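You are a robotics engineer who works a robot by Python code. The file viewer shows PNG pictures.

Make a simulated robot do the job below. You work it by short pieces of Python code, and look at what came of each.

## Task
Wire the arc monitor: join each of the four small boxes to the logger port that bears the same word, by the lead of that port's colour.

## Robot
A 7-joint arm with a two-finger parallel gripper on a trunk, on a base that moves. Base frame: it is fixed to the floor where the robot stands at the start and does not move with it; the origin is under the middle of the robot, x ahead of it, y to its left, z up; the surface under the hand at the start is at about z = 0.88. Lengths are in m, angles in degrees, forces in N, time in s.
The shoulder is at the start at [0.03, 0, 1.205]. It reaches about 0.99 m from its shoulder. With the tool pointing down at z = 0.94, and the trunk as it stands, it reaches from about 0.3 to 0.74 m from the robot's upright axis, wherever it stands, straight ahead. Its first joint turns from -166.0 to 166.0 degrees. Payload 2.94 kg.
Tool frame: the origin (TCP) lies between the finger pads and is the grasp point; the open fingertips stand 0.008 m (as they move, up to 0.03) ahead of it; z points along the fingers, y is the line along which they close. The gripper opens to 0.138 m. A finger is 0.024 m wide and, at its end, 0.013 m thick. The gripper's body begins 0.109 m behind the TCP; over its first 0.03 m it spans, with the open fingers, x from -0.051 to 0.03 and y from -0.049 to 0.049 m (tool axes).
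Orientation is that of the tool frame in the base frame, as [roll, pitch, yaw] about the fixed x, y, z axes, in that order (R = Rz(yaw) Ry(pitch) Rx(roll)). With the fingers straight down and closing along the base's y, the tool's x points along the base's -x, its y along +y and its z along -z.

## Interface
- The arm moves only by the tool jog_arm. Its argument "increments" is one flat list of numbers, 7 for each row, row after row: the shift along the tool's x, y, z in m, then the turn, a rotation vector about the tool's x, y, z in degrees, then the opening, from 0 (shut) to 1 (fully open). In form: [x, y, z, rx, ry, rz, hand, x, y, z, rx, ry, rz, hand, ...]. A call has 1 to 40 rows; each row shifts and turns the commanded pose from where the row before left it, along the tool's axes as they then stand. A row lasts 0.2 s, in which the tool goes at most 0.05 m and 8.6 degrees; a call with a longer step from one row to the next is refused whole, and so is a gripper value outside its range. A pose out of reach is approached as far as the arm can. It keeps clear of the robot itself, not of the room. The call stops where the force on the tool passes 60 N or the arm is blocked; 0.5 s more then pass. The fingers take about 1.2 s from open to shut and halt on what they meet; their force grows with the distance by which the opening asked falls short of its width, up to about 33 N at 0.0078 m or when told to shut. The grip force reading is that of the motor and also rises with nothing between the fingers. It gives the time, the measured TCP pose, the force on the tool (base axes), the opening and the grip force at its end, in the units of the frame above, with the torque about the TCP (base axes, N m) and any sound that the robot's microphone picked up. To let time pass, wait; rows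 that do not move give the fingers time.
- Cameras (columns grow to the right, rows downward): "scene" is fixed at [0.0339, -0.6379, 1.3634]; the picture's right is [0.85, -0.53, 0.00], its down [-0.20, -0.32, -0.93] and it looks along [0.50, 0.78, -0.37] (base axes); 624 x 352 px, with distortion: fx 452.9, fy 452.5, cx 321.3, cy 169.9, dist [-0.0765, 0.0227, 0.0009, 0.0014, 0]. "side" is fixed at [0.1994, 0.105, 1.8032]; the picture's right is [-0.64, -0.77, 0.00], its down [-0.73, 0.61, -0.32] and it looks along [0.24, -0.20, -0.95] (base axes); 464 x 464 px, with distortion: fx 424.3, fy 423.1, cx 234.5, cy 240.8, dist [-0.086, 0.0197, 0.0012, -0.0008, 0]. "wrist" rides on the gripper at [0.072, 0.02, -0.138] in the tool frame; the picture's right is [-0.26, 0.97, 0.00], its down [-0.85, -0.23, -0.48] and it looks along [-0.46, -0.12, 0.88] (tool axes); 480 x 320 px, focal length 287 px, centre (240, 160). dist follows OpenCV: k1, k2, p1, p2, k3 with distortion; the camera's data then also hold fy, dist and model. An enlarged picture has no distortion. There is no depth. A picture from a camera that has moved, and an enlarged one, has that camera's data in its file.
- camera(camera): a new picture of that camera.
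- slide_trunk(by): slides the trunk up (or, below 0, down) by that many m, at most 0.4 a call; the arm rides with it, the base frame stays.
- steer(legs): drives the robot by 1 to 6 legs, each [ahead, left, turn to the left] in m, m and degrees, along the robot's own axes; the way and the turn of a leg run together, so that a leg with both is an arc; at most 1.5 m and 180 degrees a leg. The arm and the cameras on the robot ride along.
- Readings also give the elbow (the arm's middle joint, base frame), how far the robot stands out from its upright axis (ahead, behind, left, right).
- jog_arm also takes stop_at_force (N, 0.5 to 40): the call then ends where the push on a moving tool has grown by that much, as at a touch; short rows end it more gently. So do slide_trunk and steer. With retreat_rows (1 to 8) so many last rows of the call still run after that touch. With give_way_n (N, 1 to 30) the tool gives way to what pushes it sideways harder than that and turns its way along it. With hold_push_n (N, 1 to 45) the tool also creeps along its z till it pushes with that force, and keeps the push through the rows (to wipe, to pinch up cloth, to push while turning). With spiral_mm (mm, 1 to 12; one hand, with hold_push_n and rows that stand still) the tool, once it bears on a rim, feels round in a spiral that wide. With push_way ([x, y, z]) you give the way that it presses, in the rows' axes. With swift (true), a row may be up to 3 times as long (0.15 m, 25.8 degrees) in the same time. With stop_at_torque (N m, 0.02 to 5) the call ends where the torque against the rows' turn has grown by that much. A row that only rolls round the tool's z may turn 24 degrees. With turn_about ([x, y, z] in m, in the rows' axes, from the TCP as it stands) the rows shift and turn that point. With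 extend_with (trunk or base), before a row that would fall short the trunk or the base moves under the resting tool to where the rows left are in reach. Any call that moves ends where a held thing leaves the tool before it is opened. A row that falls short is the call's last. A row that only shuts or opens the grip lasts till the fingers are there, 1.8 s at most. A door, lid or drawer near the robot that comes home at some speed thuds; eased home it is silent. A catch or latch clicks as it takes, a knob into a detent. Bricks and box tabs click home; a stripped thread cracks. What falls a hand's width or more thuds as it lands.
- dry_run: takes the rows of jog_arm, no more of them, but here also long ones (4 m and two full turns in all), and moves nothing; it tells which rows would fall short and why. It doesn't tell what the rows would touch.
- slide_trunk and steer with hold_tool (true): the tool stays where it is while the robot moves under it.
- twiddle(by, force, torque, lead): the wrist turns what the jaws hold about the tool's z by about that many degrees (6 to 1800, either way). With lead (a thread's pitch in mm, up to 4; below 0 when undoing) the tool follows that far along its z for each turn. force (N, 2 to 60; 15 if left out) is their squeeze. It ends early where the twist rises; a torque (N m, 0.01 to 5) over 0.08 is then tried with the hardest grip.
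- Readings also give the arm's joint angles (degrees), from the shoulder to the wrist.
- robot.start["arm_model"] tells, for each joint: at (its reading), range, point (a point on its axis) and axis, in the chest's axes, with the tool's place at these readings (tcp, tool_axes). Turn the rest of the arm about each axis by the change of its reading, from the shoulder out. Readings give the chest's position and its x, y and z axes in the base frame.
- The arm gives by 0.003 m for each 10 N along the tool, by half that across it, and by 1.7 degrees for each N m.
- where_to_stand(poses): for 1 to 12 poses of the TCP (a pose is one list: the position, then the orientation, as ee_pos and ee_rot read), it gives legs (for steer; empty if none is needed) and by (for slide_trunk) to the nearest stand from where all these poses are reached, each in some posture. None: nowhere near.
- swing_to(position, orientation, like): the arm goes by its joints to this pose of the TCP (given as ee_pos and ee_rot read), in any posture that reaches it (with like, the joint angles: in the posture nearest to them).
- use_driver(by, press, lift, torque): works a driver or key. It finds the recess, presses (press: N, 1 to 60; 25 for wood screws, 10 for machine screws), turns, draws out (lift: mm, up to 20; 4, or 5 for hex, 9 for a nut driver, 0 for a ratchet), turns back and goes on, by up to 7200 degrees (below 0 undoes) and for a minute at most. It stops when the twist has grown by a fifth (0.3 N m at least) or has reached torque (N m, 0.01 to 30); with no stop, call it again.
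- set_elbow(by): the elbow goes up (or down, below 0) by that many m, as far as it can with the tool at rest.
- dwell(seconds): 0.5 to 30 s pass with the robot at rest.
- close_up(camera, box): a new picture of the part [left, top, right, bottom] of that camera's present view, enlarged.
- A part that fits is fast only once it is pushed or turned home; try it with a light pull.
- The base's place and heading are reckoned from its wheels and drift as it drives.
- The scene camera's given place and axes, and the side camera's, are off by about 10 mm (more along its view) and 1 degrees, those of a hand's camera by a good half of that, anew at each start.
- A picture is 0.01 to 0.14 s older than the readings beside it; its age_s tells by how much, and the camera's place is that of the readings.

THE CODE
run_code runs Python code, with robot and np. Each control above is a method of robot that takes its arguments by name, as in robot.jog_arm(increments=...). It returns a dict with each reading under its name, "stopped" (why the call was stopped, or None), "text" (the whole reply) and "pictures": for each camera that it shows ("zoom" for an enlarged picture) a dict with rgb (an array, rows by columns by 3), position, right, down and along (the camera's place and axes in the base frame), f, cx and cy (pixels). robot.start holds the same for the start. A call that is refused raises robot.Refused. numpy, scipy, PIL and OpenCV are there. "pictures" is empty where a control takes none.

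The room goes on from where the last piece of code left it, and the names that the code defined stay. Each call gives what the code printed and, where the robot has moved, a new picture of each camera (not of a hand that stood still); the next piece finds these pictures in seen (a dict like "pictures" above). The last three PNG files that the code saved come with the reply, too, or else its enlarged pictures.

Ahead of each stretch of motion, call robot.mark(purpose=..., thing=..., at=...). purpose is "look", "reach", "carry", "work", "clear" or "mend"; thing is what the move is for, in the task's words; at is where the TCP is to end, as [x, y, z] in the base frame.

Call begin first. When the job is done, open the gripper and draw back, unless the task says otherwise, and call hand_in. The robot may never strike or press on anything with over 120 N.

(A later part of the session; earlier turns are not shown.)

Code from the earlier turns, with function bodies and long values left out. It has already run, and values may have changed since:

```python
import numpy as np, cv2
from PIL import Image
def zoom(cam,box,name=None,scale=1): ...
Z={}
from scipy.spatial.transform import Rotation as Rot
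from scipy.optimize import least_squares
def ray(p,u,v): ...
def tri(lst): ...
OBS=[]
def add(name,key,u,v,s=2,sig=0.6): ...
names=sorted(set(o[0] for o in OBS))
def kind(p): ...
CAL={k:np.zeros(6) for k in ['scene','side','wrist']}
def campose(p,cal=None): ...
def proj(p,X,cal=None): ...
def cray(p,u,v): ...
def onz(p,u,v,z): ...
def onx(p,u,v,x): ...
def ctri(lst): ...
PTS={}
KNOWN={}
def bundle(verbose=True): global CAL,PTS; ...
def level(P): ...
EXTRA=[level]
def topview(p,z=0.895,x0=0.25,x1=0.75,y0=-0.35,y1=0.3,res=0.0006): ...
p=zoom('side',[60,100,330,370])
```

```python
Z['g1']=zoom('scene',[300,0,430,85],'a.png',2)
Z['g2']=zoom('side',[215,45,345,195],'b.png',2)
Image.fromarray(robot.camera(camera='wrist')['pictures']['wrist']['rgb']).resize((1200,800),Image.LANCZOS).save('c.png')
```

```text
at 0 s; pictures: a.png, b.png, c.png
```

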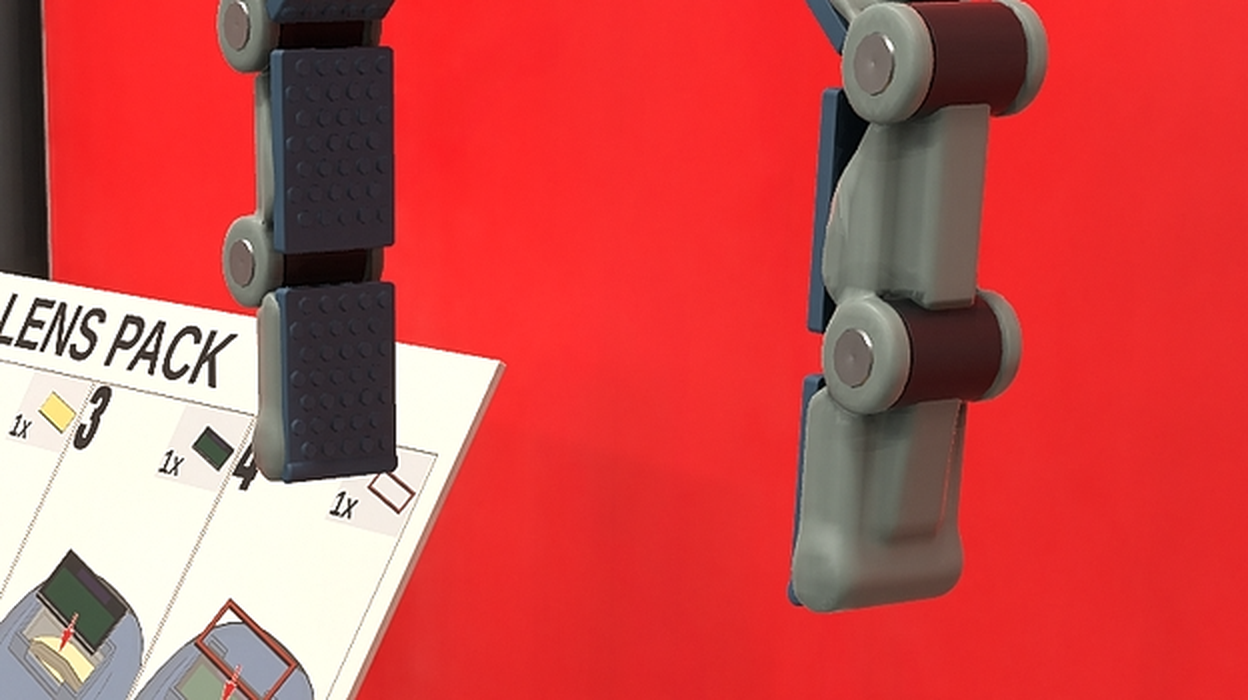

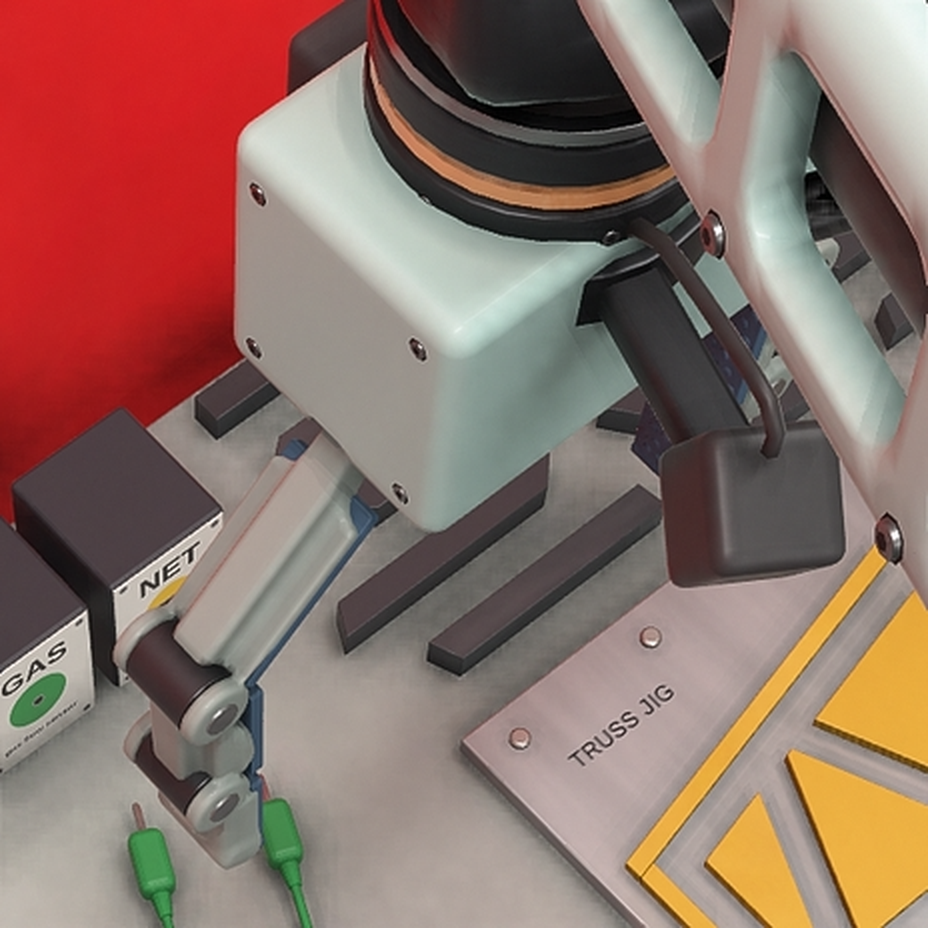

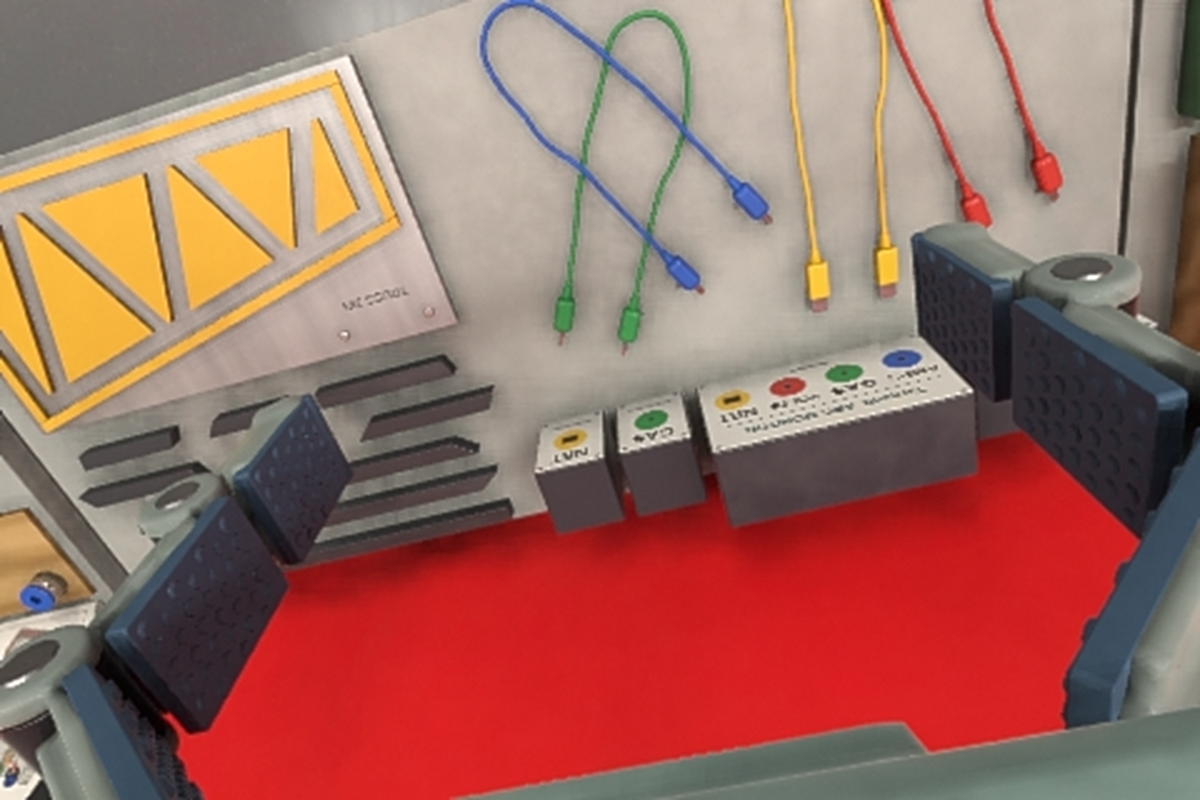

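```python
Z['w0']=robot.camera(camera='wrist')['pictures']['wrist']
def pose(r): return np.array(r['ee_pos'],float),Rot.from_euler('xyz',r['ee_rot'],degrees=True).as_matrix()
P0,R0s=pose(robot.start)
add('kLp','g1',241,262,sig=1);add('kLp','g2',224,805,sig=1);add('kLp','w0',1078,268,s=2.5,sig=.6)
add('kLm','g1',853,356,sig=1);add('kLm','w0',177,494,s=2.5,sig=.6)
add('kUp','g1',236,22,sig=1);add('kUp','g2',224,716,sig=1)
add('kUm','g1',874,63,sig=1);add('kUm','w0',30,662,s=2.5,sig=1)
add('tp1','g1',286,480,sig=1.5);add('tp1','w0',913,235,s=2.5,sig=1)
add('tp2','g1',397,471,sig=1.5);add('tp2','w0',918,338,s=2.5,sig=1)
def fing(P):
    T=lambda n:(P[n]-P0)@R0s
    r=[]
    for a,b in [('kLp','kLm'),('kUp','kUm')]:
        A,B=T(a),T(b);r+=[(A[0]-B[0])/.0005,(A[1]+B[1])/.0005,(A[2]-B[2])/.0005]
    m=(T('tp1')+T('tp2'))/2
    r+=[m[0]/.001,(m[1]-0.069)/.001,(m[2]-0.008)/.0015,(T('kLp')[0]-T('kUp')[0])/.001]
    return np.array(r)
EXTRA=[level,fing]
bundle()
for n in ['kLp','kLm','kUp','kUm','tp1','tp2']: print(n,((PTS[n]-P0)@R0s).round(4))
for n in ['LA','LG','LV','LN','bA','bV','bG','bN','R2t','R2b','sL_bl']: print(n,PTS[n].round(4))

RD=np.diag([-1.,1,-1])
def ori(yaw,tilt=8): return Rot.from_euler('z',yaw,degrees=True).as_matrix()@Rot.from_euler('y',-tilt,degrees=True).as_matrix()@RD
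W=0.138
STATE=dict(r=robot.start,g=1.0)
def cur(): return pose(STATE['r'])
def rows_from(poses,start=None):
    p,R=start or cur();out=[]
    for q,Q,g in poses:
        out+=list(R.T@(q-p))+list(np.degrees(Rot.from_matrix(R.T@Q).as_rotvec()))+[float(np.clip(g,0,1))]
        p,R=q,Q
    return [float(x) for x in out]
from scipy.interpolate import PchipInterpolator,CubicSpline
from scipy.spatial.transform import Slerp
def path(wps,v=0.16,w=30,minrows=2,start=None):
    """smooth eased path through waypoints (pos,R,grip)"""
    p,R=start or cur()
    wps=[(p,R,STATE['g'])]+[(np.array(a,float),b,c) for a,b,c in wps]
    d=[max(np.linalg.norm(b[0]-a[0])/v,np.degrees(Rot.from_matrix(a[1].T@b[1]).magnitude())/w,1e-3) for a,b in zip(wps,wps[1:])]
    t=np.r_[0,np.cumsum(d)]
    ps=PchipInterpolator(t,np.array([a[0] for a in wps]));sl=Slerp(t,Rot.from_matrix([a[1] for a in wps]))
    n=max(minrows,int(np.ceil(t[-1]/0.2))+2)
    while True:
        k=np.arange(n)+0.5;wt=np.minimum(1,np.minimum(k,n-k)/2.2);s=np.clip(np.cumsum(wt)/wt.sum()*t[-1],0,t[-1])
        out=[(ps(x),sl(x).as_matrix(),float(np.interp(x,t,[a[2] for a in wps]))) for x in s]
        rr=np.array(rows_from(out,(p,R))).reshape(-1,7)
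        if np.linalg.norm(rr[:,:3],axis=1).max()<0.048 and np.linalg.norm(rr[:,3:6],axis=1).max()<8.3: return out
        n+=1
def show(r):
    print({k:r.get(k) for k in ['stopped','t','ee_pos','ee_rot','contact_force','torque','gripper_width','finger_force']})
def run(poses,quiet=False,**kw):
    r=robot.jog_arm(increments=rows_from(poses),**kw)
    STATE['r']=r;STATE['g']=poses[-1][2]
    if not quiet: print(r['text'])
    return r
t,b=PTS['R2t'],PTS['R2b'];ax=(t-b);ax[2]=0;ax/=np.linalg.norm(ax);yaw=np.degrees(np.arctan2(ax[1],ax[0]));print(yaw)
g=t-ax*0.0255
Rg=ori(yaw);pre=g-Rg[:,2]*0.085
pp=path([([0.46,0.0,1.15],ori(yaw*0.6,5),0.55),(pre,Rg,0.036/W)],v=0.2)
print(len(pp),pre)
print(robot.dry_run(increments=rows_from(pp))['text'])
```

```text
scene [ 0.6 -4.1 -3.2] [-0.83  0.12  0.46]
side [ 4.1 -0.9  8.3] [ 0.09 -0.32  0.32]
wrist [-2.   4.  -2.2] [-0.34 -0.29  0.56]
{'d1': 0.18, 'd2': 0.2, 'd3': 0.4, 'd4': 0.25, 'g1': 0.38, 'g2': 0.35, 's1': 0.26, 's2': 0.14, 's3': 0.27, 'w0': 0.25, 'w1': 0.14, 'w2': 0.36}
sd LG [2.7 1.8 4.1]
kLp [ 0.0136  0.0823 -0.0282]
kLm [ 0.0135 -0.0823 -0.0283]
kUp [ 0.0136  0.0832 -0.0682]
kUm [ 0.0133 -0.0832 -0.0679]
tp1 [0.0122 0.0697 0.0084]
tp2 [-0.012   0.0693  0.0088]
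LA [0.6232 0.0241 0.9206]
LG [ 0.6233 -0.0194  0.9203]
LV [ 0.623  -0.0632  0.9208]
LN [ 0.6232 -0.1067  0.9204]
bA [0.6232 0.1567 0.9208]
bV [0.6232 0.0895 0.9207]
bG [ 0.6229 -0.1722  0.9206]
bN [ 0.6229 -0.2395  0.9208]
R2t [0.5586 0.1017 0.8892]
R2b [0.5127 0.0879 0.8903]
sL_bl [0.6235 0.0439 0.8888]
16.762620152659785
13 [0.52283611 0.0909037  0.9733659 ]
every row is in reach
at 0 s; pictures: scene, wrist, side
```

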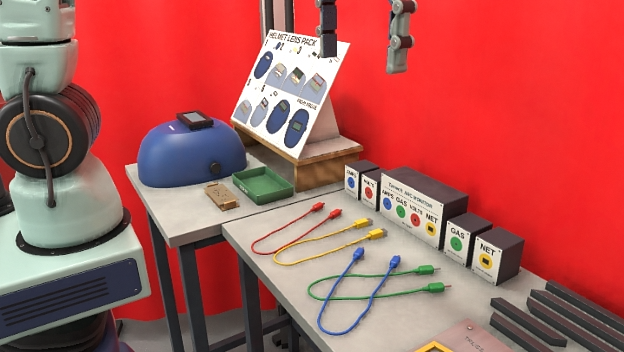

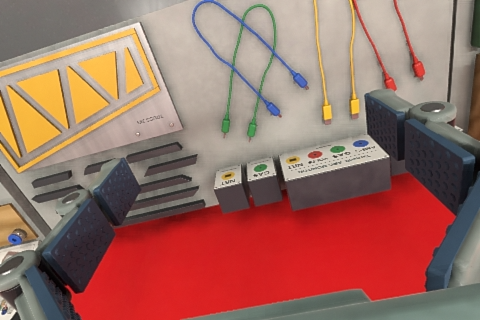

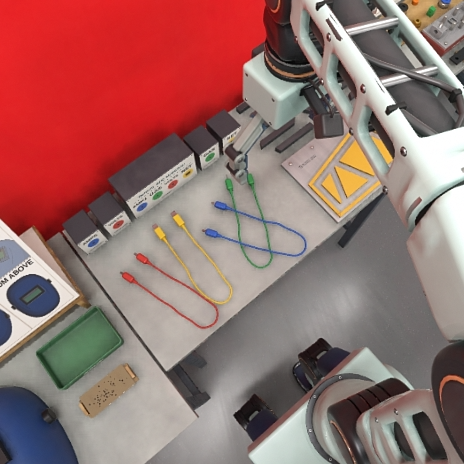

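```python
robot.mark(purpose='reach',thing='red lead, first plug',at=[float(x) for x in g+np.array([0,0,0.022])])
r=run(pp)
print(pre)
Z['w3']=zoom('wrist',[150,60,390,220],'a.png',2.5)
Z['s4']=zoom('scene',[285,150,405,240],'b.png',2)
```

```text
t: 3.5
ee_pos: [0.521, 0.0915, 0.9715]
ee_rot: [179.9, 8.0, -162.9]
contact_force: [-0.3, 0.1, 0.0]
torque: [0.02, -0.03, 0.0]
gripper_width: 0.0363
finger_force: 0.2
joint angles: [-4.1, 31.8, 7.3, 109.8, -5.5, 30.8, -2.4]
elbow: [0.2478, 0.0156, 1.4925]
joints allow a turn about the tool's z of: [230.0, -220.0]
trunk travel left (down, up): [-0.425, 0.029]
robot x, y, heading: [0.0016, -0.0006, 0.3]
stands out: [0.559, 0.283, 0.283, 0.283]
chest position: [0.0012, 0.0007, 1.2051]
chest axes: [[1.0, 0.0, -0.0001], [0.0, 1.0, 0.0001], [0.0001, -0.0001, 1.0]]
[0.52283611 0.0909037  0.9733659 ]
at 4 s; pictures: scene, wrist, side, a.png, b.png
```

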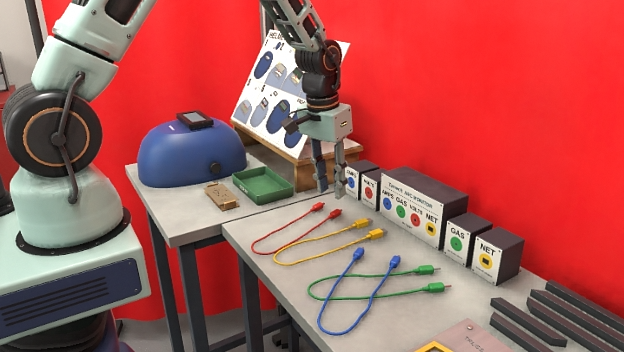

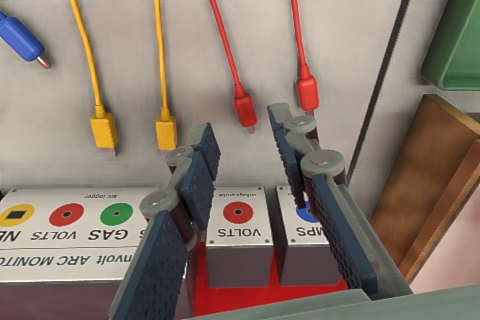

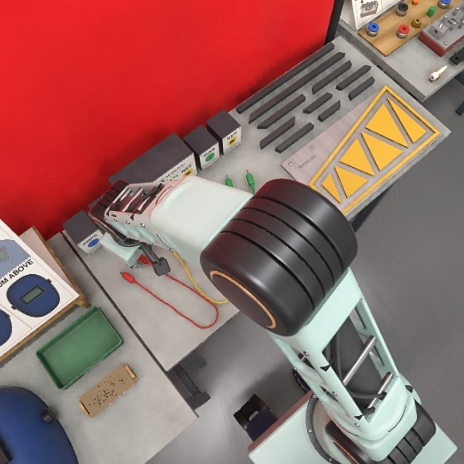

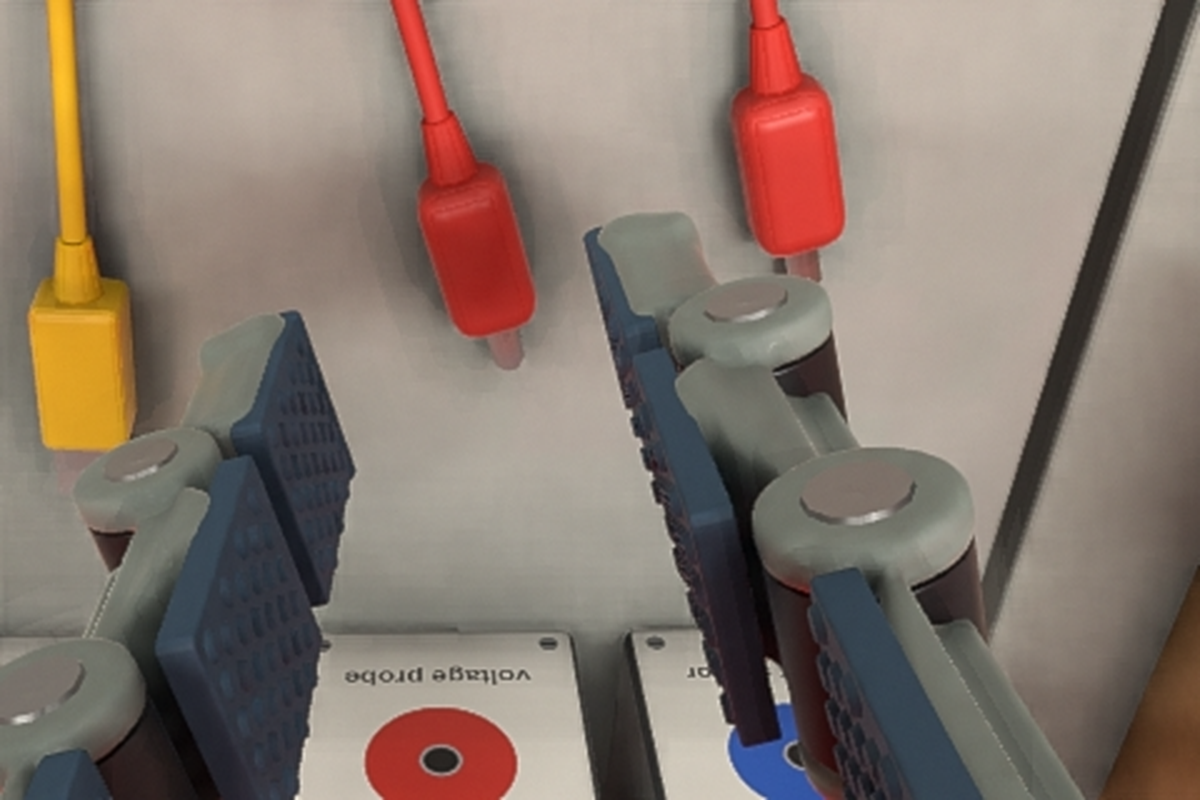

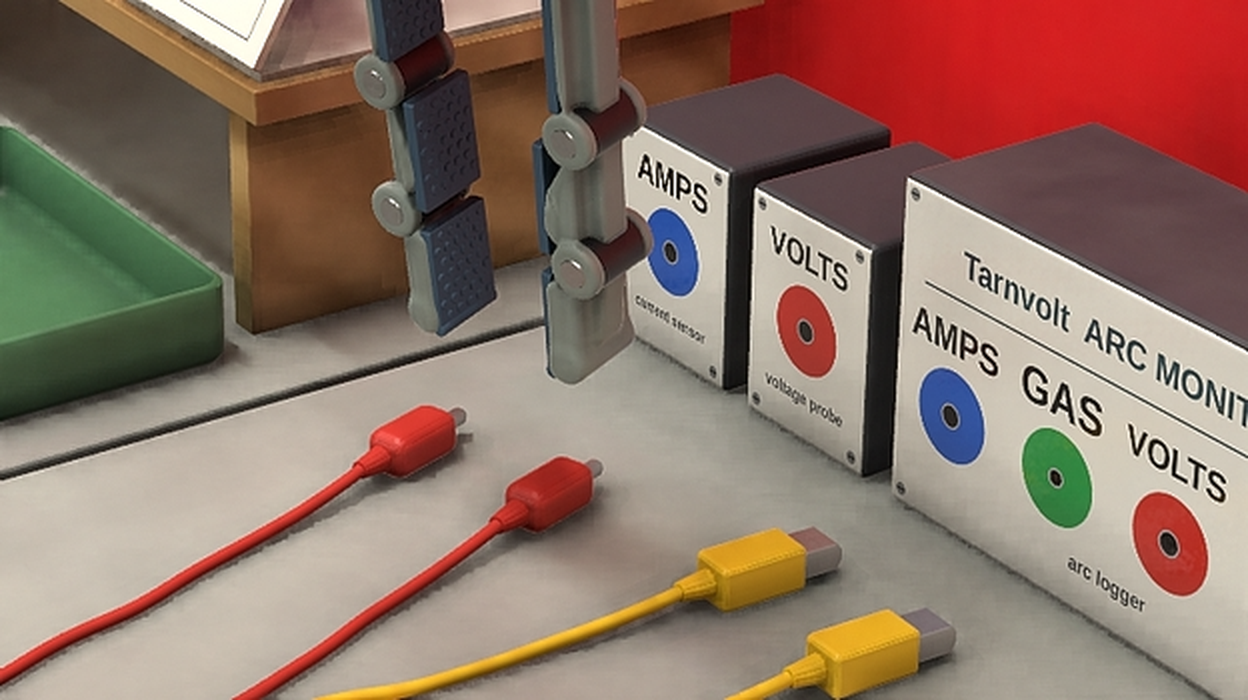

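```python
Z['w4']=zoom('wrist',[0,165,180,285],'a.png',2.5)
Z['w5']=zoom('wrist',[0,10,210,170],'b.png',2.5)
Z['w6']=zoom('wrist',[190,170,340,270],'c.png',2.5)
P1,R1=cur()
for k,(P,R) in dict(w0=(P0,R0s),w3=(P1,R1)).items():
    p=Z[k];print(((p['position']-P)@R).round(4),(np.array([p['right'],p['down'],p['along']])@R).round(4).tolist())
print(r['ee_pos'],r['ee_rot'],Z['w3']['position'])
```

```text
[ 0.072   0.0205 -0.1365] [[-0.2607, 0.9655, 0.0002], [-0.85, -0.2294, -0.4742], [-0.4578, -0.1238, 0.8804]]
[ 0.0714  0.0195 -0.1386] [[-0.2626, 0.9649, 0.0011], [-0.8482, -0.2303, -0.4771], [-0.46, -0.1263, 0.8789]]
[0.521, 0.0915, 0.9715] [179.9, 8.0, -162.9] [0.4293 0.0834 1.0988]
at 4 s; pictures: a.png, b.png, c.png
```

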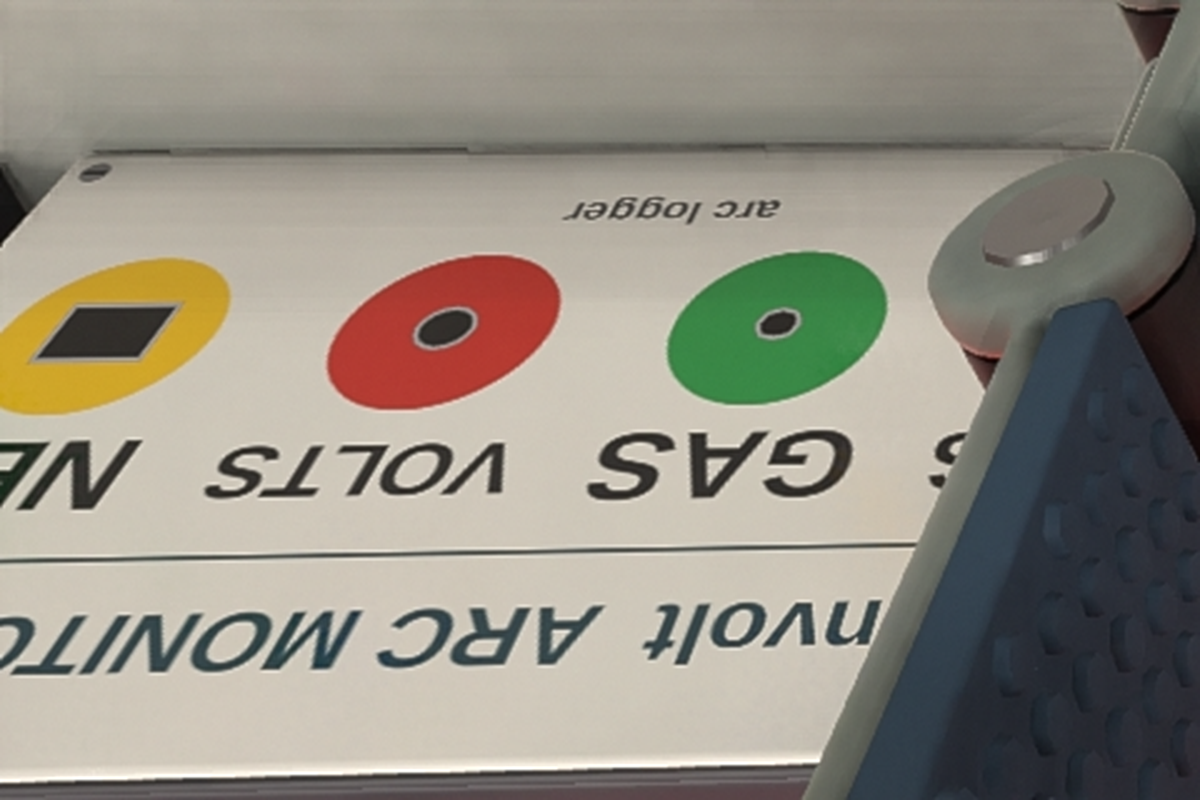

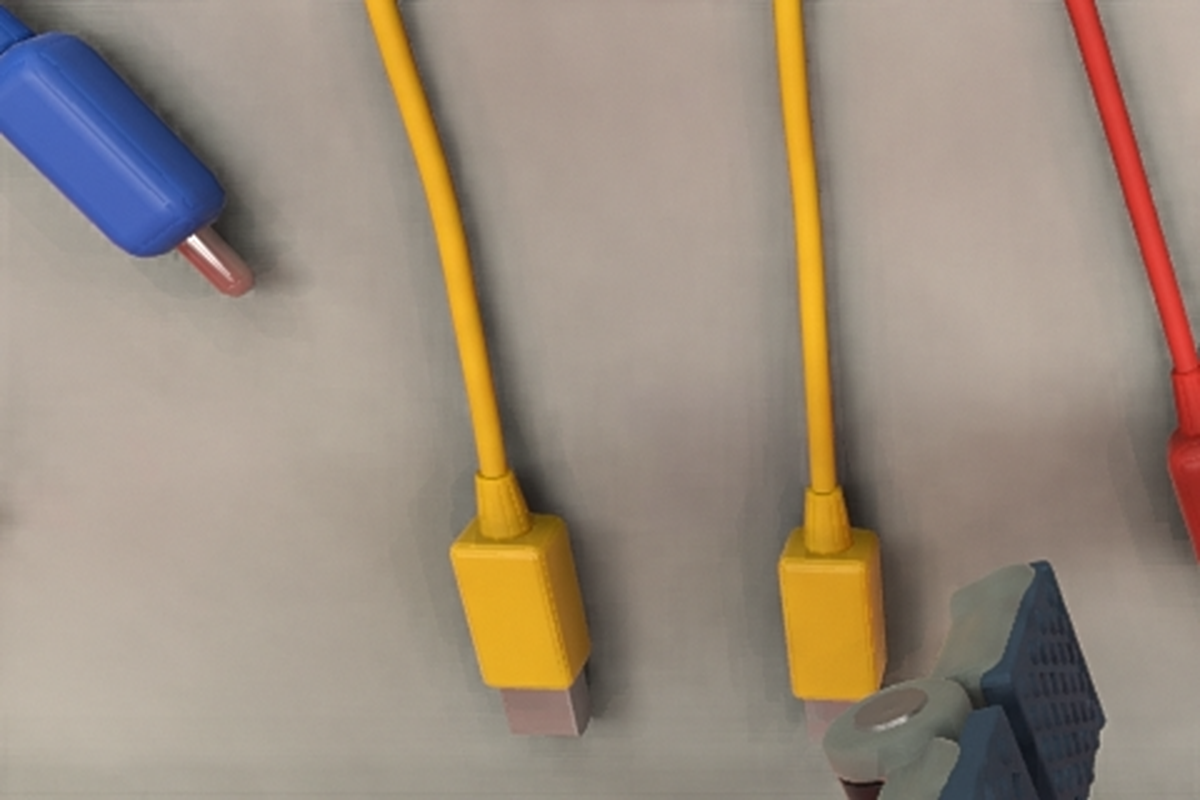

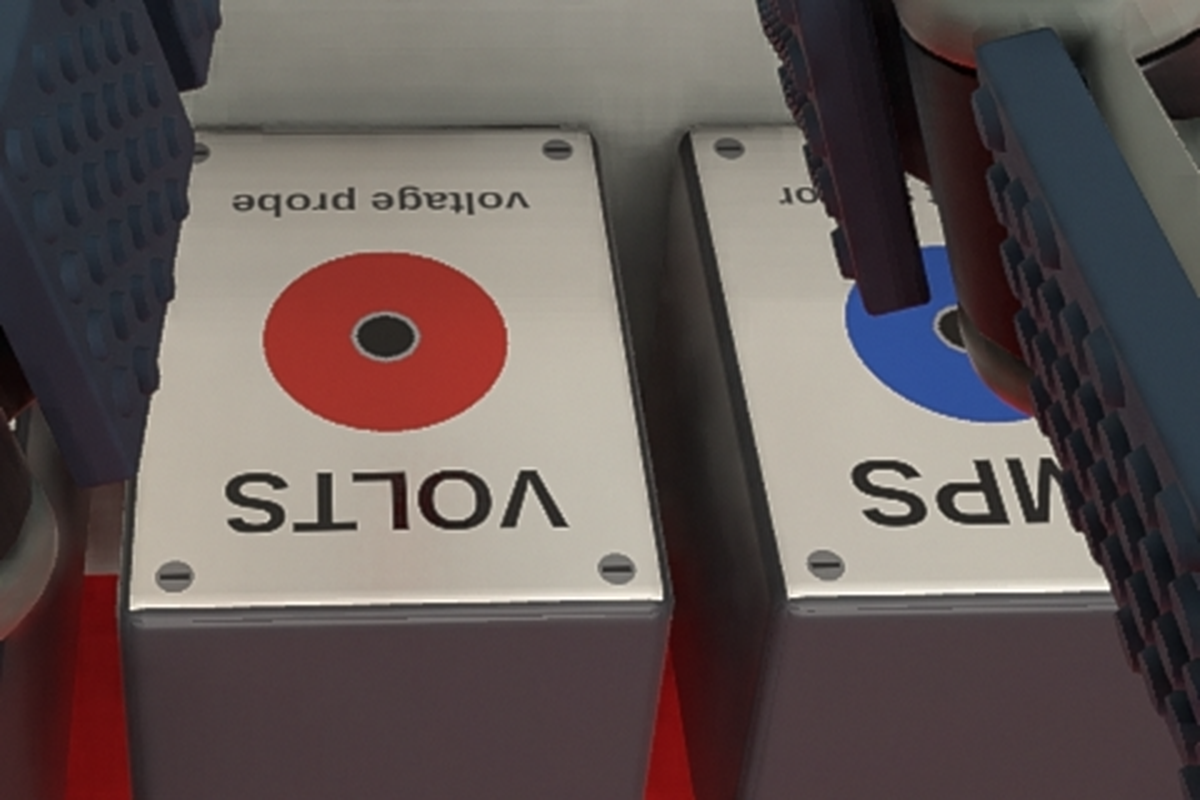

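```python
CO=np.array([0.072,0.02,-0.138])
def camR(p):
    R=np.array([p['right'],p['down'],p['along']]).T;U,_,Vt=np.linalg.svd(R);return U@Vt
CR=RD.T@camR(Z['w0'])   # camera axes in the tool frame (tool was straight down at the start)
def toolpose(p):
    R=camR(p)@CR.T;return p['position']-R@CO,R
P0,R0s=toolpose(Z['w0']);P1,R1=toolpose(Z['w3'])
print(P0,P1,Rot.from_matrix(R1).as_euler('xyz',degrees=True),Rot.from_matrix(Rg).as_euler('xyz',degrees=True))
for n,uv in dict(LV=(445,328),LG=(777.5,324),LN=(107,332),sL_br=(94,173)).items(): add(n,'w4',*uv,s=2.5,sig=.4)
for n,uv in dict(bV=(385,337),sV_bl=(557,150),sV_tl=(616,569),sV_tr=(175,576),sA_br=(729,149),sA_tr=(825,565)).items(): add(n,'w6',*uv,s=2.5,sig=.4)
for n,uv in dict(B1t=(246,290),Y2b=(493,474),Y1b=(823,490)).items(): add(n,'w5',*uv,s=2.5,sig=2)
for n,uv in dict(R2t=(511,366),R2b=(438,116),R1b=(767,22)).items(): add(n,'w3',*uv,s=2.5,sig=2)
add('k1Lp','w3',746,300,s=2.5,sig=1);add('k1Lp','s4',392,208,sig=.7)
add('k1Lm','w3',140,458,s=2.5,sig=1);add('k1Lm','s4',574,270,sig=.7)
add('k1Up','w3',857,487,s=2.5,sig=1);add('k1Up','s4',375,81,sig=.7)
add('k1Um','w4',1047,218,s=2.5,sig=1);add('k1Um','s4',567,142,sig=.7)
add('t1p','w3',587,234,s=2.5,sig=1.5);add('t1p','s4',443,335,sig=1.5)
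add('t1m','w3',299,312,s=2.5,sig=1.5);add('t1m','s4',548,374,sig=1.5)
def fing1(P):
    T=lambda n:(P[n]-P1)@R1
    r=[]
    for a,b in [('k1Lp','k1Lm'),('k1Up','k1Um')]:
        A,B=T(a),T(b);r+=[(A[0]-B[0])/.0004,(A[1]+B[1])/.0004,(A[2]-B[2])/.0004,(A[0]-((P['kLp']-P0)@R0s)[0])/.0004]
    return np.array(r)
EXTRA=[level,fing,fing1]
bundle()
for n in ['kLp','kLm','kUp','kUm','tp1','tp2']: print(n,((PTS[n]-P0)@R0s).round(4))
for n in ['k1Lp','k1Lm','k1Up','k1Um','t1p','t1m','R2t','R2b']: print(n,((PTS[n]-P1)@R1).round(4))
for n in ['LA','LG','LV','LN','bA','bV','bG','bN','R2t','R2b','R1t','R1b','Y1b','Y2b','sL_bl']: print(n,PTS[n].round(4))
print('box foot',onx(Z['w6'],400/2.5,128/2.5,PTS['bV'][0]))
```

```text
[ 0.4053 -0.1501  1.2728] [0.52202915 0.09098521 0.97242053] [ 179.99894441    8.16264688 -162.91182822] [ 180.            8.         -163.23737985]
scene [-1.   0.1 -6.1] [-0.59  0.23  0.22]
side [5.9 2.9 4.7] [ 0.29 -0.56  0.45]
wrist [-2.1  2.7 -2.8] [-0.58 -0.16  0.7 ]
{'d1': 0.24, 'd2': 0.23, 'd3': 0.44, 'd4': 0.27, 'g1': 0.64, 'g2': 0.39, 's1': 0.29, 's2': 0.18, 's3': 0.33, 's4': 0.91, 'w0': 0.41, 'w1': 0.17, 'w2': 0.39, 'w3': 0.6, 'w4': 0.28, 'w5': 0.31, 'w6': 0.09}
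sd LG [1.2 0.5 1.5]
kLp [ 0.0141  0.0826 -0.0293]
kLm [ 0.0143 -0.0828 -0.0292]
kUp [ 0.0144  0.0836 -0.0695]
kUm [ 0.0143 -0.0837 -0.0691]
tp1 [0.0125 0.07   0.0076]
tp2 [-0.0119  0.0696  0.0079]
k1Lp [ 0.0143  0.032  -0.0091]
k1Lm [ 0.0143 -0.0318 -0.009 ]
k1Up [ 0.0142  0.0331 -0.0481]
k1Um [ 0.0142 -0.033  -0.048 ]
t1p [0.0124 0.0189 0.0284]
t1m [ 0.0123 -0.0185  0.0288]
R2t [-0.029   0.0011  0.0902]
R2b [0.0185 0.0014 0.0825]
LA [0.6262 0.0261 0.9192]
LG [ 0.6261 -0.0179  0.9192]
LV [ 0.626  -0.0617  0.9192]
LN [ 0.626  -0.1056  0.919 ]
bA [0.6263 0.1596 0.9194]
bV [0.6262 0.0918 0.9196]
bG [ 0.6257 -0.1715  0.919 ]
bN [ 0.6255 -0.2394  0.9193]
R2t [0.5614 0.1042 0.8873]
R2b [0.5153 0.0904 0.8881]
R1t [0.546  0.1537 0.8876]
R1b [0.4996 0.1393 0.8903]
Y1b [0.5368 0.0315 0.8876]
Y2b [ 0.5342 -0.0202  0.8876]
sL_bl [0.6266 0.046  0.8872]
box foot [0.62619234 0.0950581  0.88379279]
at 4 s; pictures: none, as the robot has not moved
```

```python
def cur(): return toolpose(robot.camera(camera='wrist')['pictures']['wrist'])
ZT=0.8815;ZA=0.8878
def grasp_pose(tip,ax,back,tilt=8,za=ZA,clear=0.001):
    ax=np.array([ax[0],ax[1],0.]);ax/=np.linalg.norm(ax)
    R=ori(np.degrees(np.arctan2(ax[1],ax[0])),tilt)
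    c=np.array([tip[0],tip[1],za])-ax*back
    ztip=ZT+clear+0.012*np.sin(np.radians(tilt))
    d=0.030-(za-ztip)/np.cos(np.radians(tilt))
    return c-R[:,2]*d,R
gp,gR=grasp_pose(PTS['R2t'],PTS['R2t']-PTS['R2b'],0.0255)
print(gp)
robot.mark(purpose='reach',thing='red lead, first plug',at=gp.tolist())
pp=path([(gp,gR,0.028/W)],v=0.08)
r=run(pp+[(gp,gR,0.0)])
print(cur()[0])
Z['w7']=zoom('wrist',[180,90,330,190],'a.png',2.5)
Z['s5']=zoom('scene',[300,180,380,240],'b.png',2)
```

```text
[0.53343612 0.09581641 0.91387812]
t: 5.7
ee_pos: [0.5341, 0.0958, 0.9145]
ee_rot: [179.8, 7.7, -163.5]
contact_force: [0.8, -0.3, 0.1]
torque: [0.01, 0.02, -0.06]
gripper_width: 0.0151
finger_force: 32.8
joint angles: [-5.7, 40.2, 5.8, 107.0, -6.4, 25.5, -1.0]
elbow: [0.2875, 0.0315, 1.4599]
joints allow a turn about the tool's z of: [230.0, -220.0]
trunk travel left (down, up): [-0.425, 0.029]
robot x, y, heading: [0.0016, -0.0006, 0.3]
stands out: [0.572, 0.283, 0.283, 0.283]
chest position: [0.0011, 0.0008, 1.2051]
chest axes: [[1.0, 0.0, 0.0], [0.0, 1.0, 0.0], [0.0, 0.0, 1.0]]
[0.53406755 0.09546316 0.9132135 ]
at 6 s; pictures: scene, wrist, side, a.png, b.png
```

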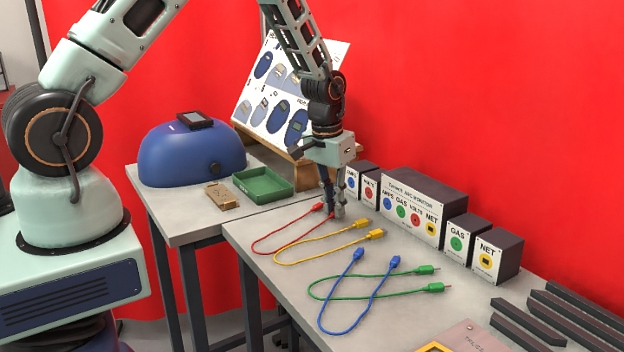

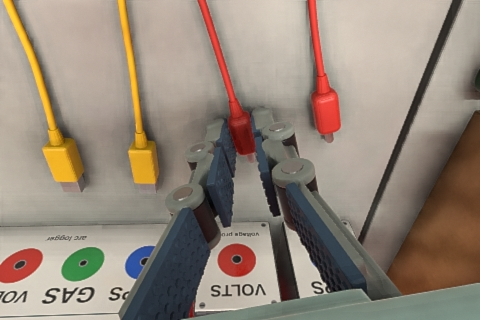

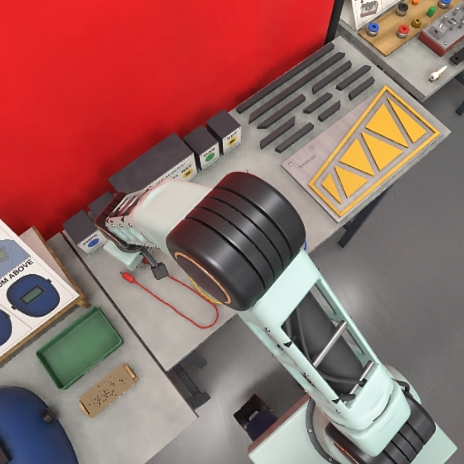

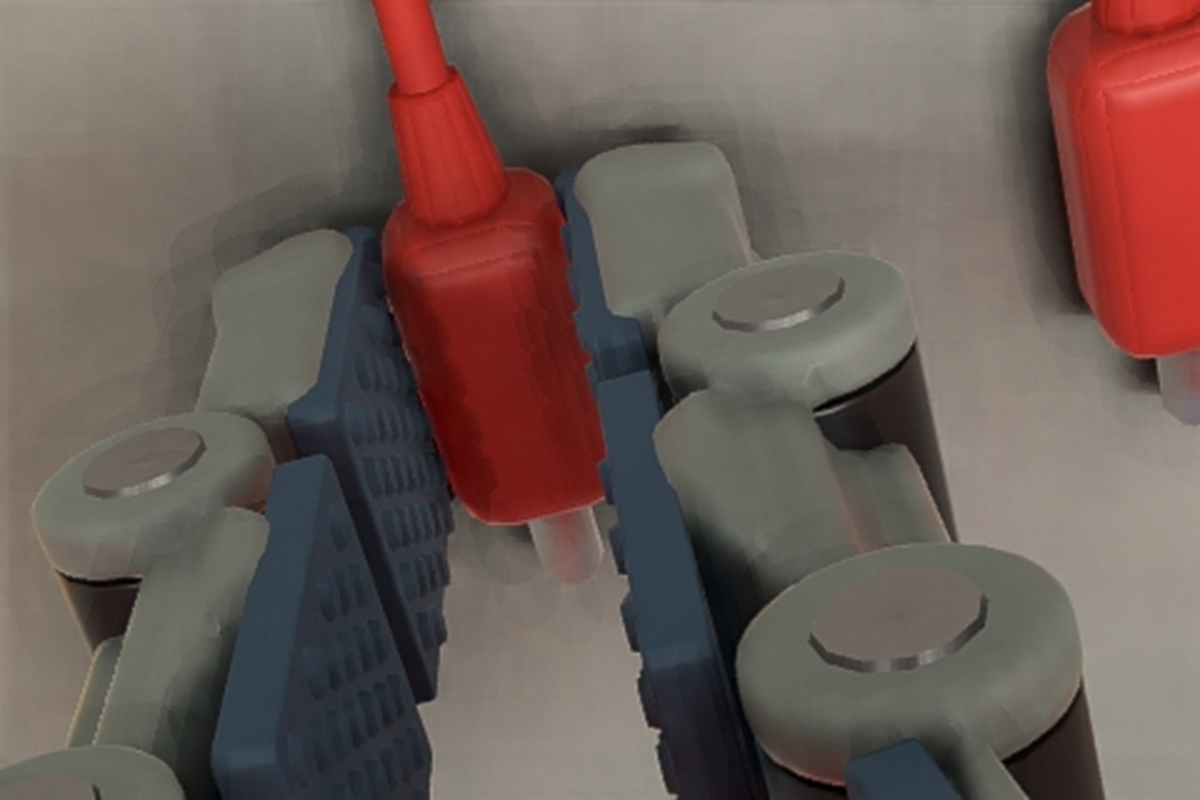

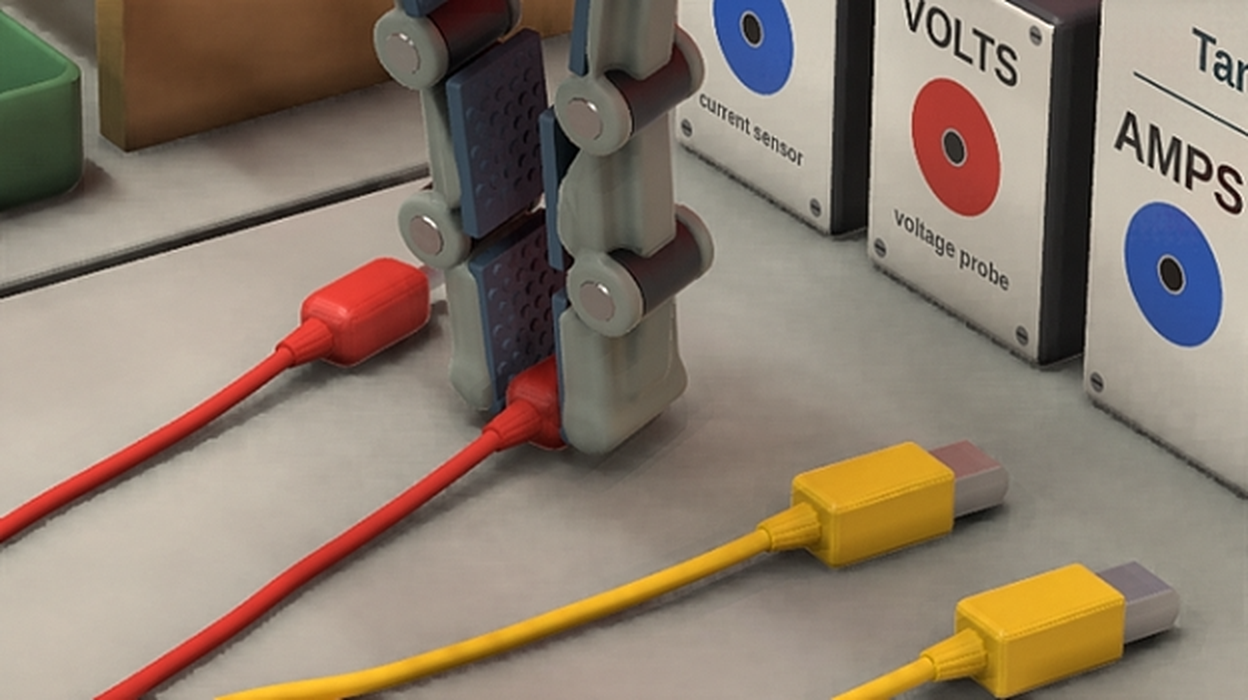

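```python
def plug_lines(tip,Rp,pl=0.0095,pr=0.00275,bl=0.026,bw=0.016,bh=0.014,boot=0.012):
    L=[]
    cs=lambda x,r:[(x,r*np.cos(a),r*np.sin(a)) for a in np.linspace(0,2*np.pi,17)]
    L+=[cs(-0.001,pr),cs(-pl,pr),[(0,0,0),(-pl-bl-boot,0,0)],cs(-pl-bl-boot,0.0026)]
    for x in (-pl,-pl-bl): L.append([(x,sy*bw/2,sz*bh/2) for sy,sz in [(1,1),(1,-1),(-1,-1),(-1,1),(1,1)]])
    for sy in (1,-1):
        for sz in (1,-1): L.append([(-pl,sy*bw/2,sz*bh/2),(-pl-bl,sy*bw/2,sz*bh/2)])
    return [tip+np.array(l)@Rp.T for l in L]
def overlay(p,lines,name,s=2.5,col=(0,255,255)):
    im=np.array(Image.fromarray(p['rgb']).resize((int(p['rgb'].shape[1]*s),int(p['rgb'].shape[0]*s)),Image.LANCZOS))
    for l in lines:
        uv=proj(p,np.array(l))*s-0.5
        cv2.polylines(im,[np.round(uv*16).astype(np.int32)],False,col,1,cv2.LINE_AA,4)
    Image.fromarray(im).save(name)
def Rz(a): return Rot.from_euler('z',a,degrees=True).as_matrix()
def hd(v): return np.degrees(np.arctan2(v[1],v[0]))
L=plug_lines(PTS['R2t'],Rz(hd(PTS['R2t']-PTS['R2b'])))+plug_lines(PTS['R1t'],Rz(hd(PTS['R1t']-PTS['R1b'])))
overlay(Z['w7'],L,'a.png');overlay(Z['s1'],L,'b.png',2);overlay(Z['d3'],L,'c.png',2)
```

```text
at 6 s; pictures: a.png, b.png, c.png
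```

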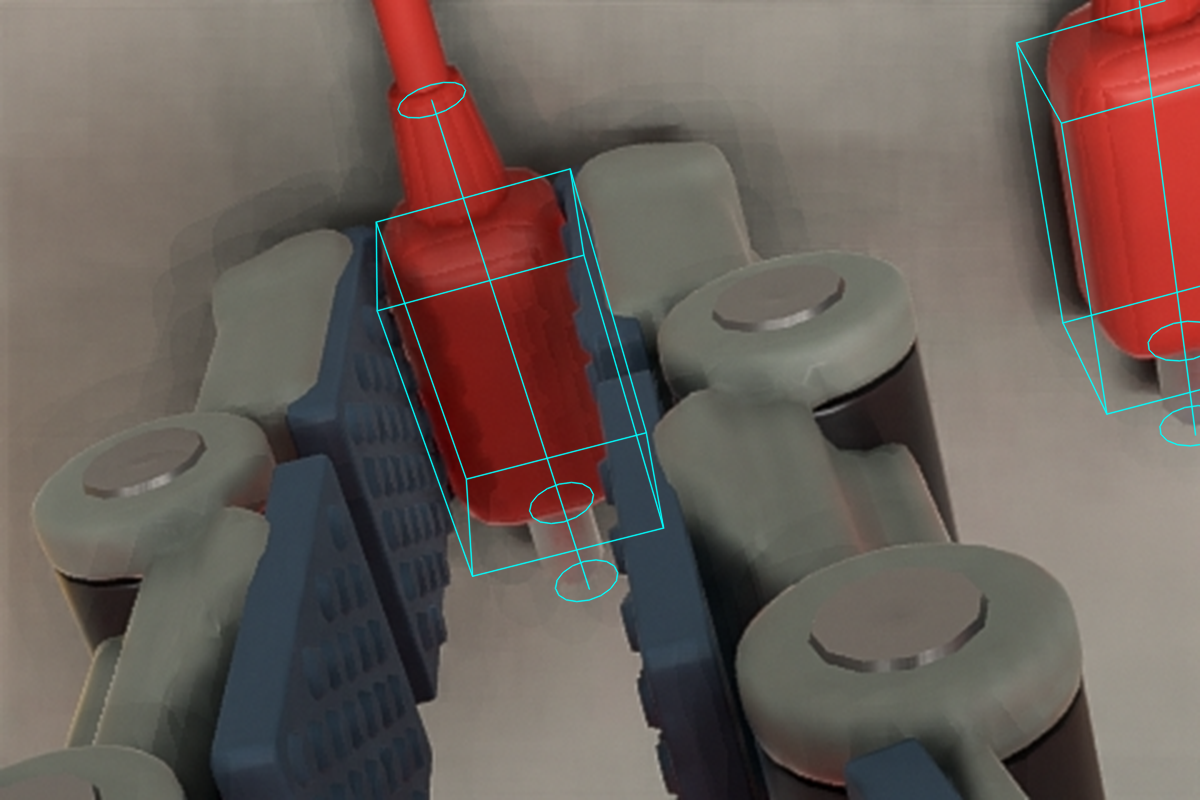

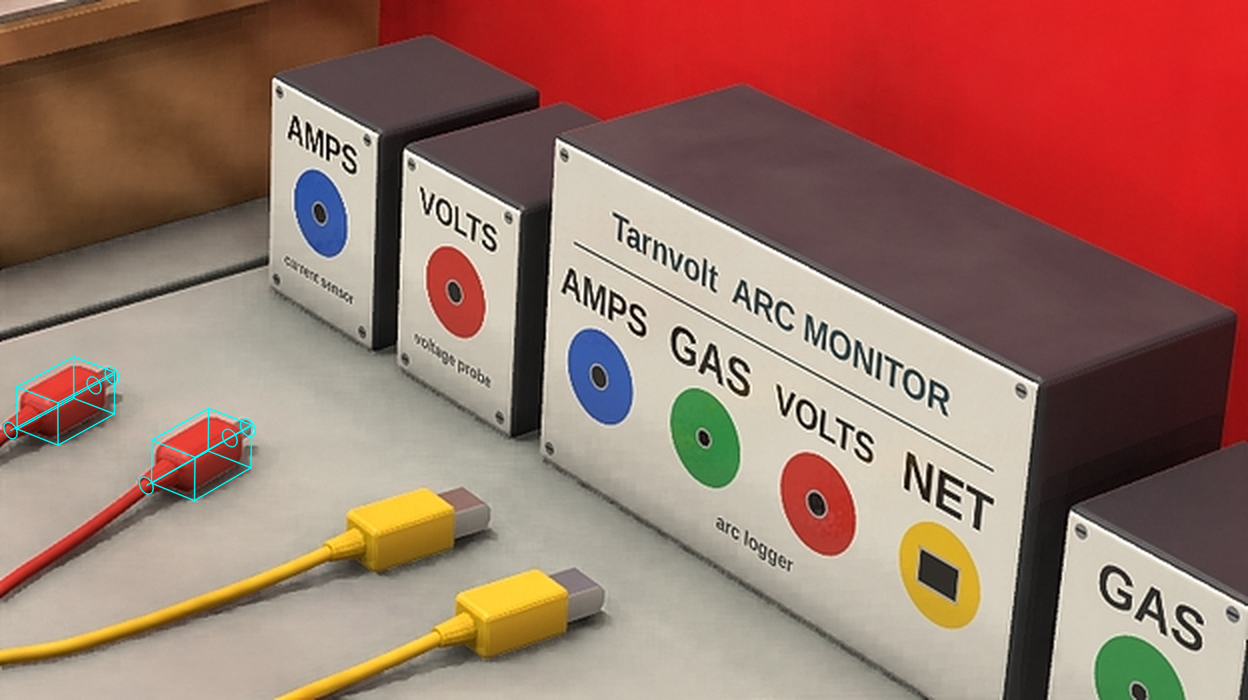

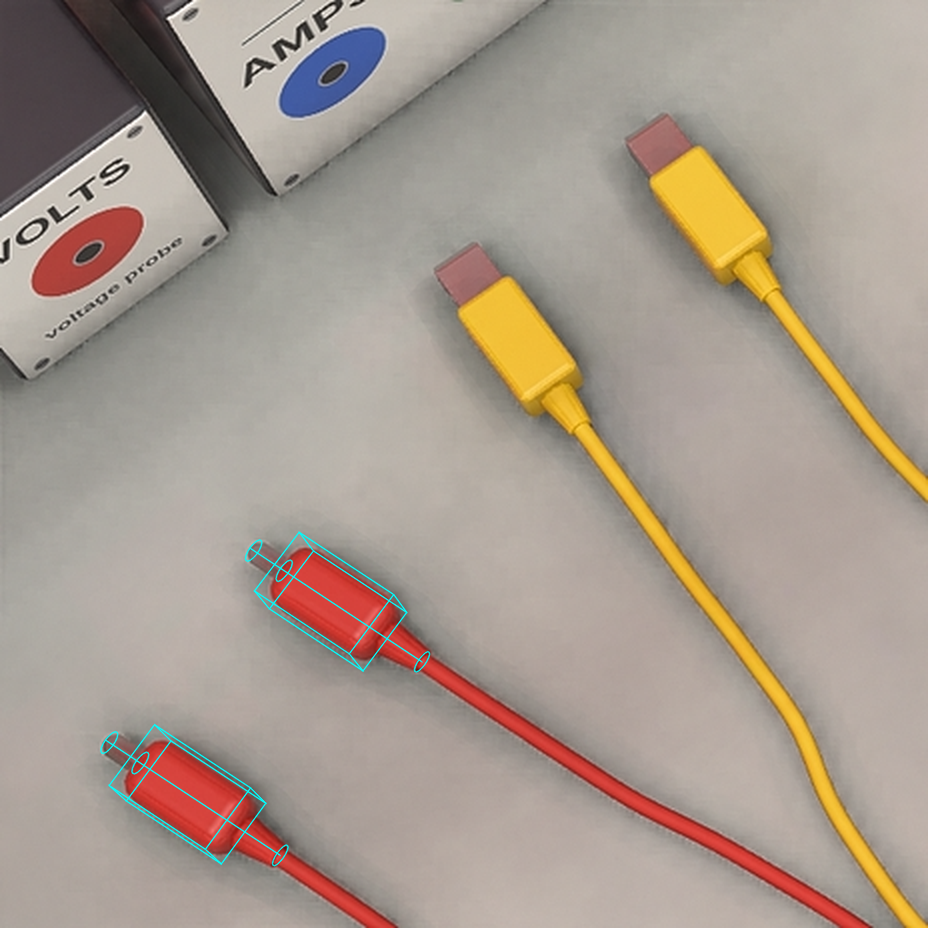

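```python
NZ=[0]
def findport(n,cam='wrist',half=40,save=None):
    full=robot.camera(camera=cam)['pictures'][cam]
    u,v=proj(full,PTS[n]);H,Wd=full['rgb'].shape[:2]
    box=[max(0,u-half),max(0,v-half*H/Wd),min(Wd,u+half),min(H,v+half*H/Wd)]
    p=zoom(cam,[float(round(b)) for b in box]);im=p['rgb'].astype(float)
    c=proj(p,PTS[n])
    rad=0.009
    poly=proj(p,PTS[n]+np.array([[0,rad*1.2*np.cos(a),rad*np.sin(a)] for a in np.linspace(0,6.28,24)]))
    m=np.zeros(im.shape[:2],np.uint8);cv2.fillPoly(m,[poly.astype(np.int32)],1)
    sat=(im.max(2)-im.min(2))
    thr=np.median(sat[m>0]) if n[1]!='N' else np.percentile(sat[m>0],85)
    b=((cv2.GaussianBlur(sat,(0,0),1)<thr*0.55)&(m>0)).astype(np.uint8)
    k,lab,st,cen=cv2.connectedComponentsWithStats(b)
    i=1+np.argmax(st[1:,4]);uv=cen[i]+0.5
    if save:
        o=p['rgb'].copy();o[(lab==i)&~(cv2.erode((lab==i).astype(np.uint8),np.ones((3,3)))>0)]=(0,255,255);Image.fromarray(o).resize((960,640)).save(save)
    NZ[0]+=1;key='a%d'%NZ[0];Z[key]=p
    d=onx(p,*uv,PTS[n][0])-PTS[n]
    print(n,'px off',(uv-c).round(1),'mm off on face',(d*1000).round(2),'area',st[i,4])
    return key,uv
for n,f in [('LG','a.png'),('bV','b.png'),('LV','c.png')]:
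    k,uv=findport(n,save=f);add(n,k,*uv,s=1,sig=1.2)
bundle(False)
print(CAL['wrist'][:3]*1000,np.degrees(CAL['wrist'][3:]))
for n in ['LA','LG','LV','LN','bA','bV','bG','bN','R2t','R2b']: print(n,PTS[n].round(4))
Pg,Rg=toolpose(Z['w7'])
tipw=onz(Z['w7'],576/2.5,583/2.5,ZA);print(tipw,(tipw-Pg)@Rg)
bw=onz(Z['w7'],424/2.5,86/2.5,ZA);print(bw,(bw-Pg)@Rg)
```

```text
LG px off [  4.8 -13.7] mm off on face [ 0.   -0.17 -1.85] area 1787
bV px off [  2.3 -14.9] mm off on face [ 0.    0.35 -2.07] area 2855
LV px off [  5.9 -13.9] mm off on face [ 0.   -0.37 -1.88] area 3059
[-1.36961039  3.99081721 -1.73939135] [-0.37439637 -0.29016892  1.00283006]
LA [0.6279 0.0258 0.9172]
LG [ 0.6275 -0.0183  0.9168]
LV [ 0.6272 -0.0623  0.917 ]
LN [ 0.6267 -0.1064  0.9171]
bA [0.6291 0.16   0.9173]
bV [0.6287 0.092  0.9169]
bG [ 0.626  -0.1724  0.9169]
bN [ 0.6256 -0.2403  0.917 ]
R2t [0.5633 0.1047 0.8853]
R2b [0.517  0.0911 0.8863]
[0.56102878 0.10324152 0.8878    ] [-0.02435664 -0.0002704   0.02898168]
[0.51543888 0.09054919 0.8878    ] [0.02252281 0.00058971 0.0225698 ]
at 6 s; pictures: a.png, b.png, c.png
```

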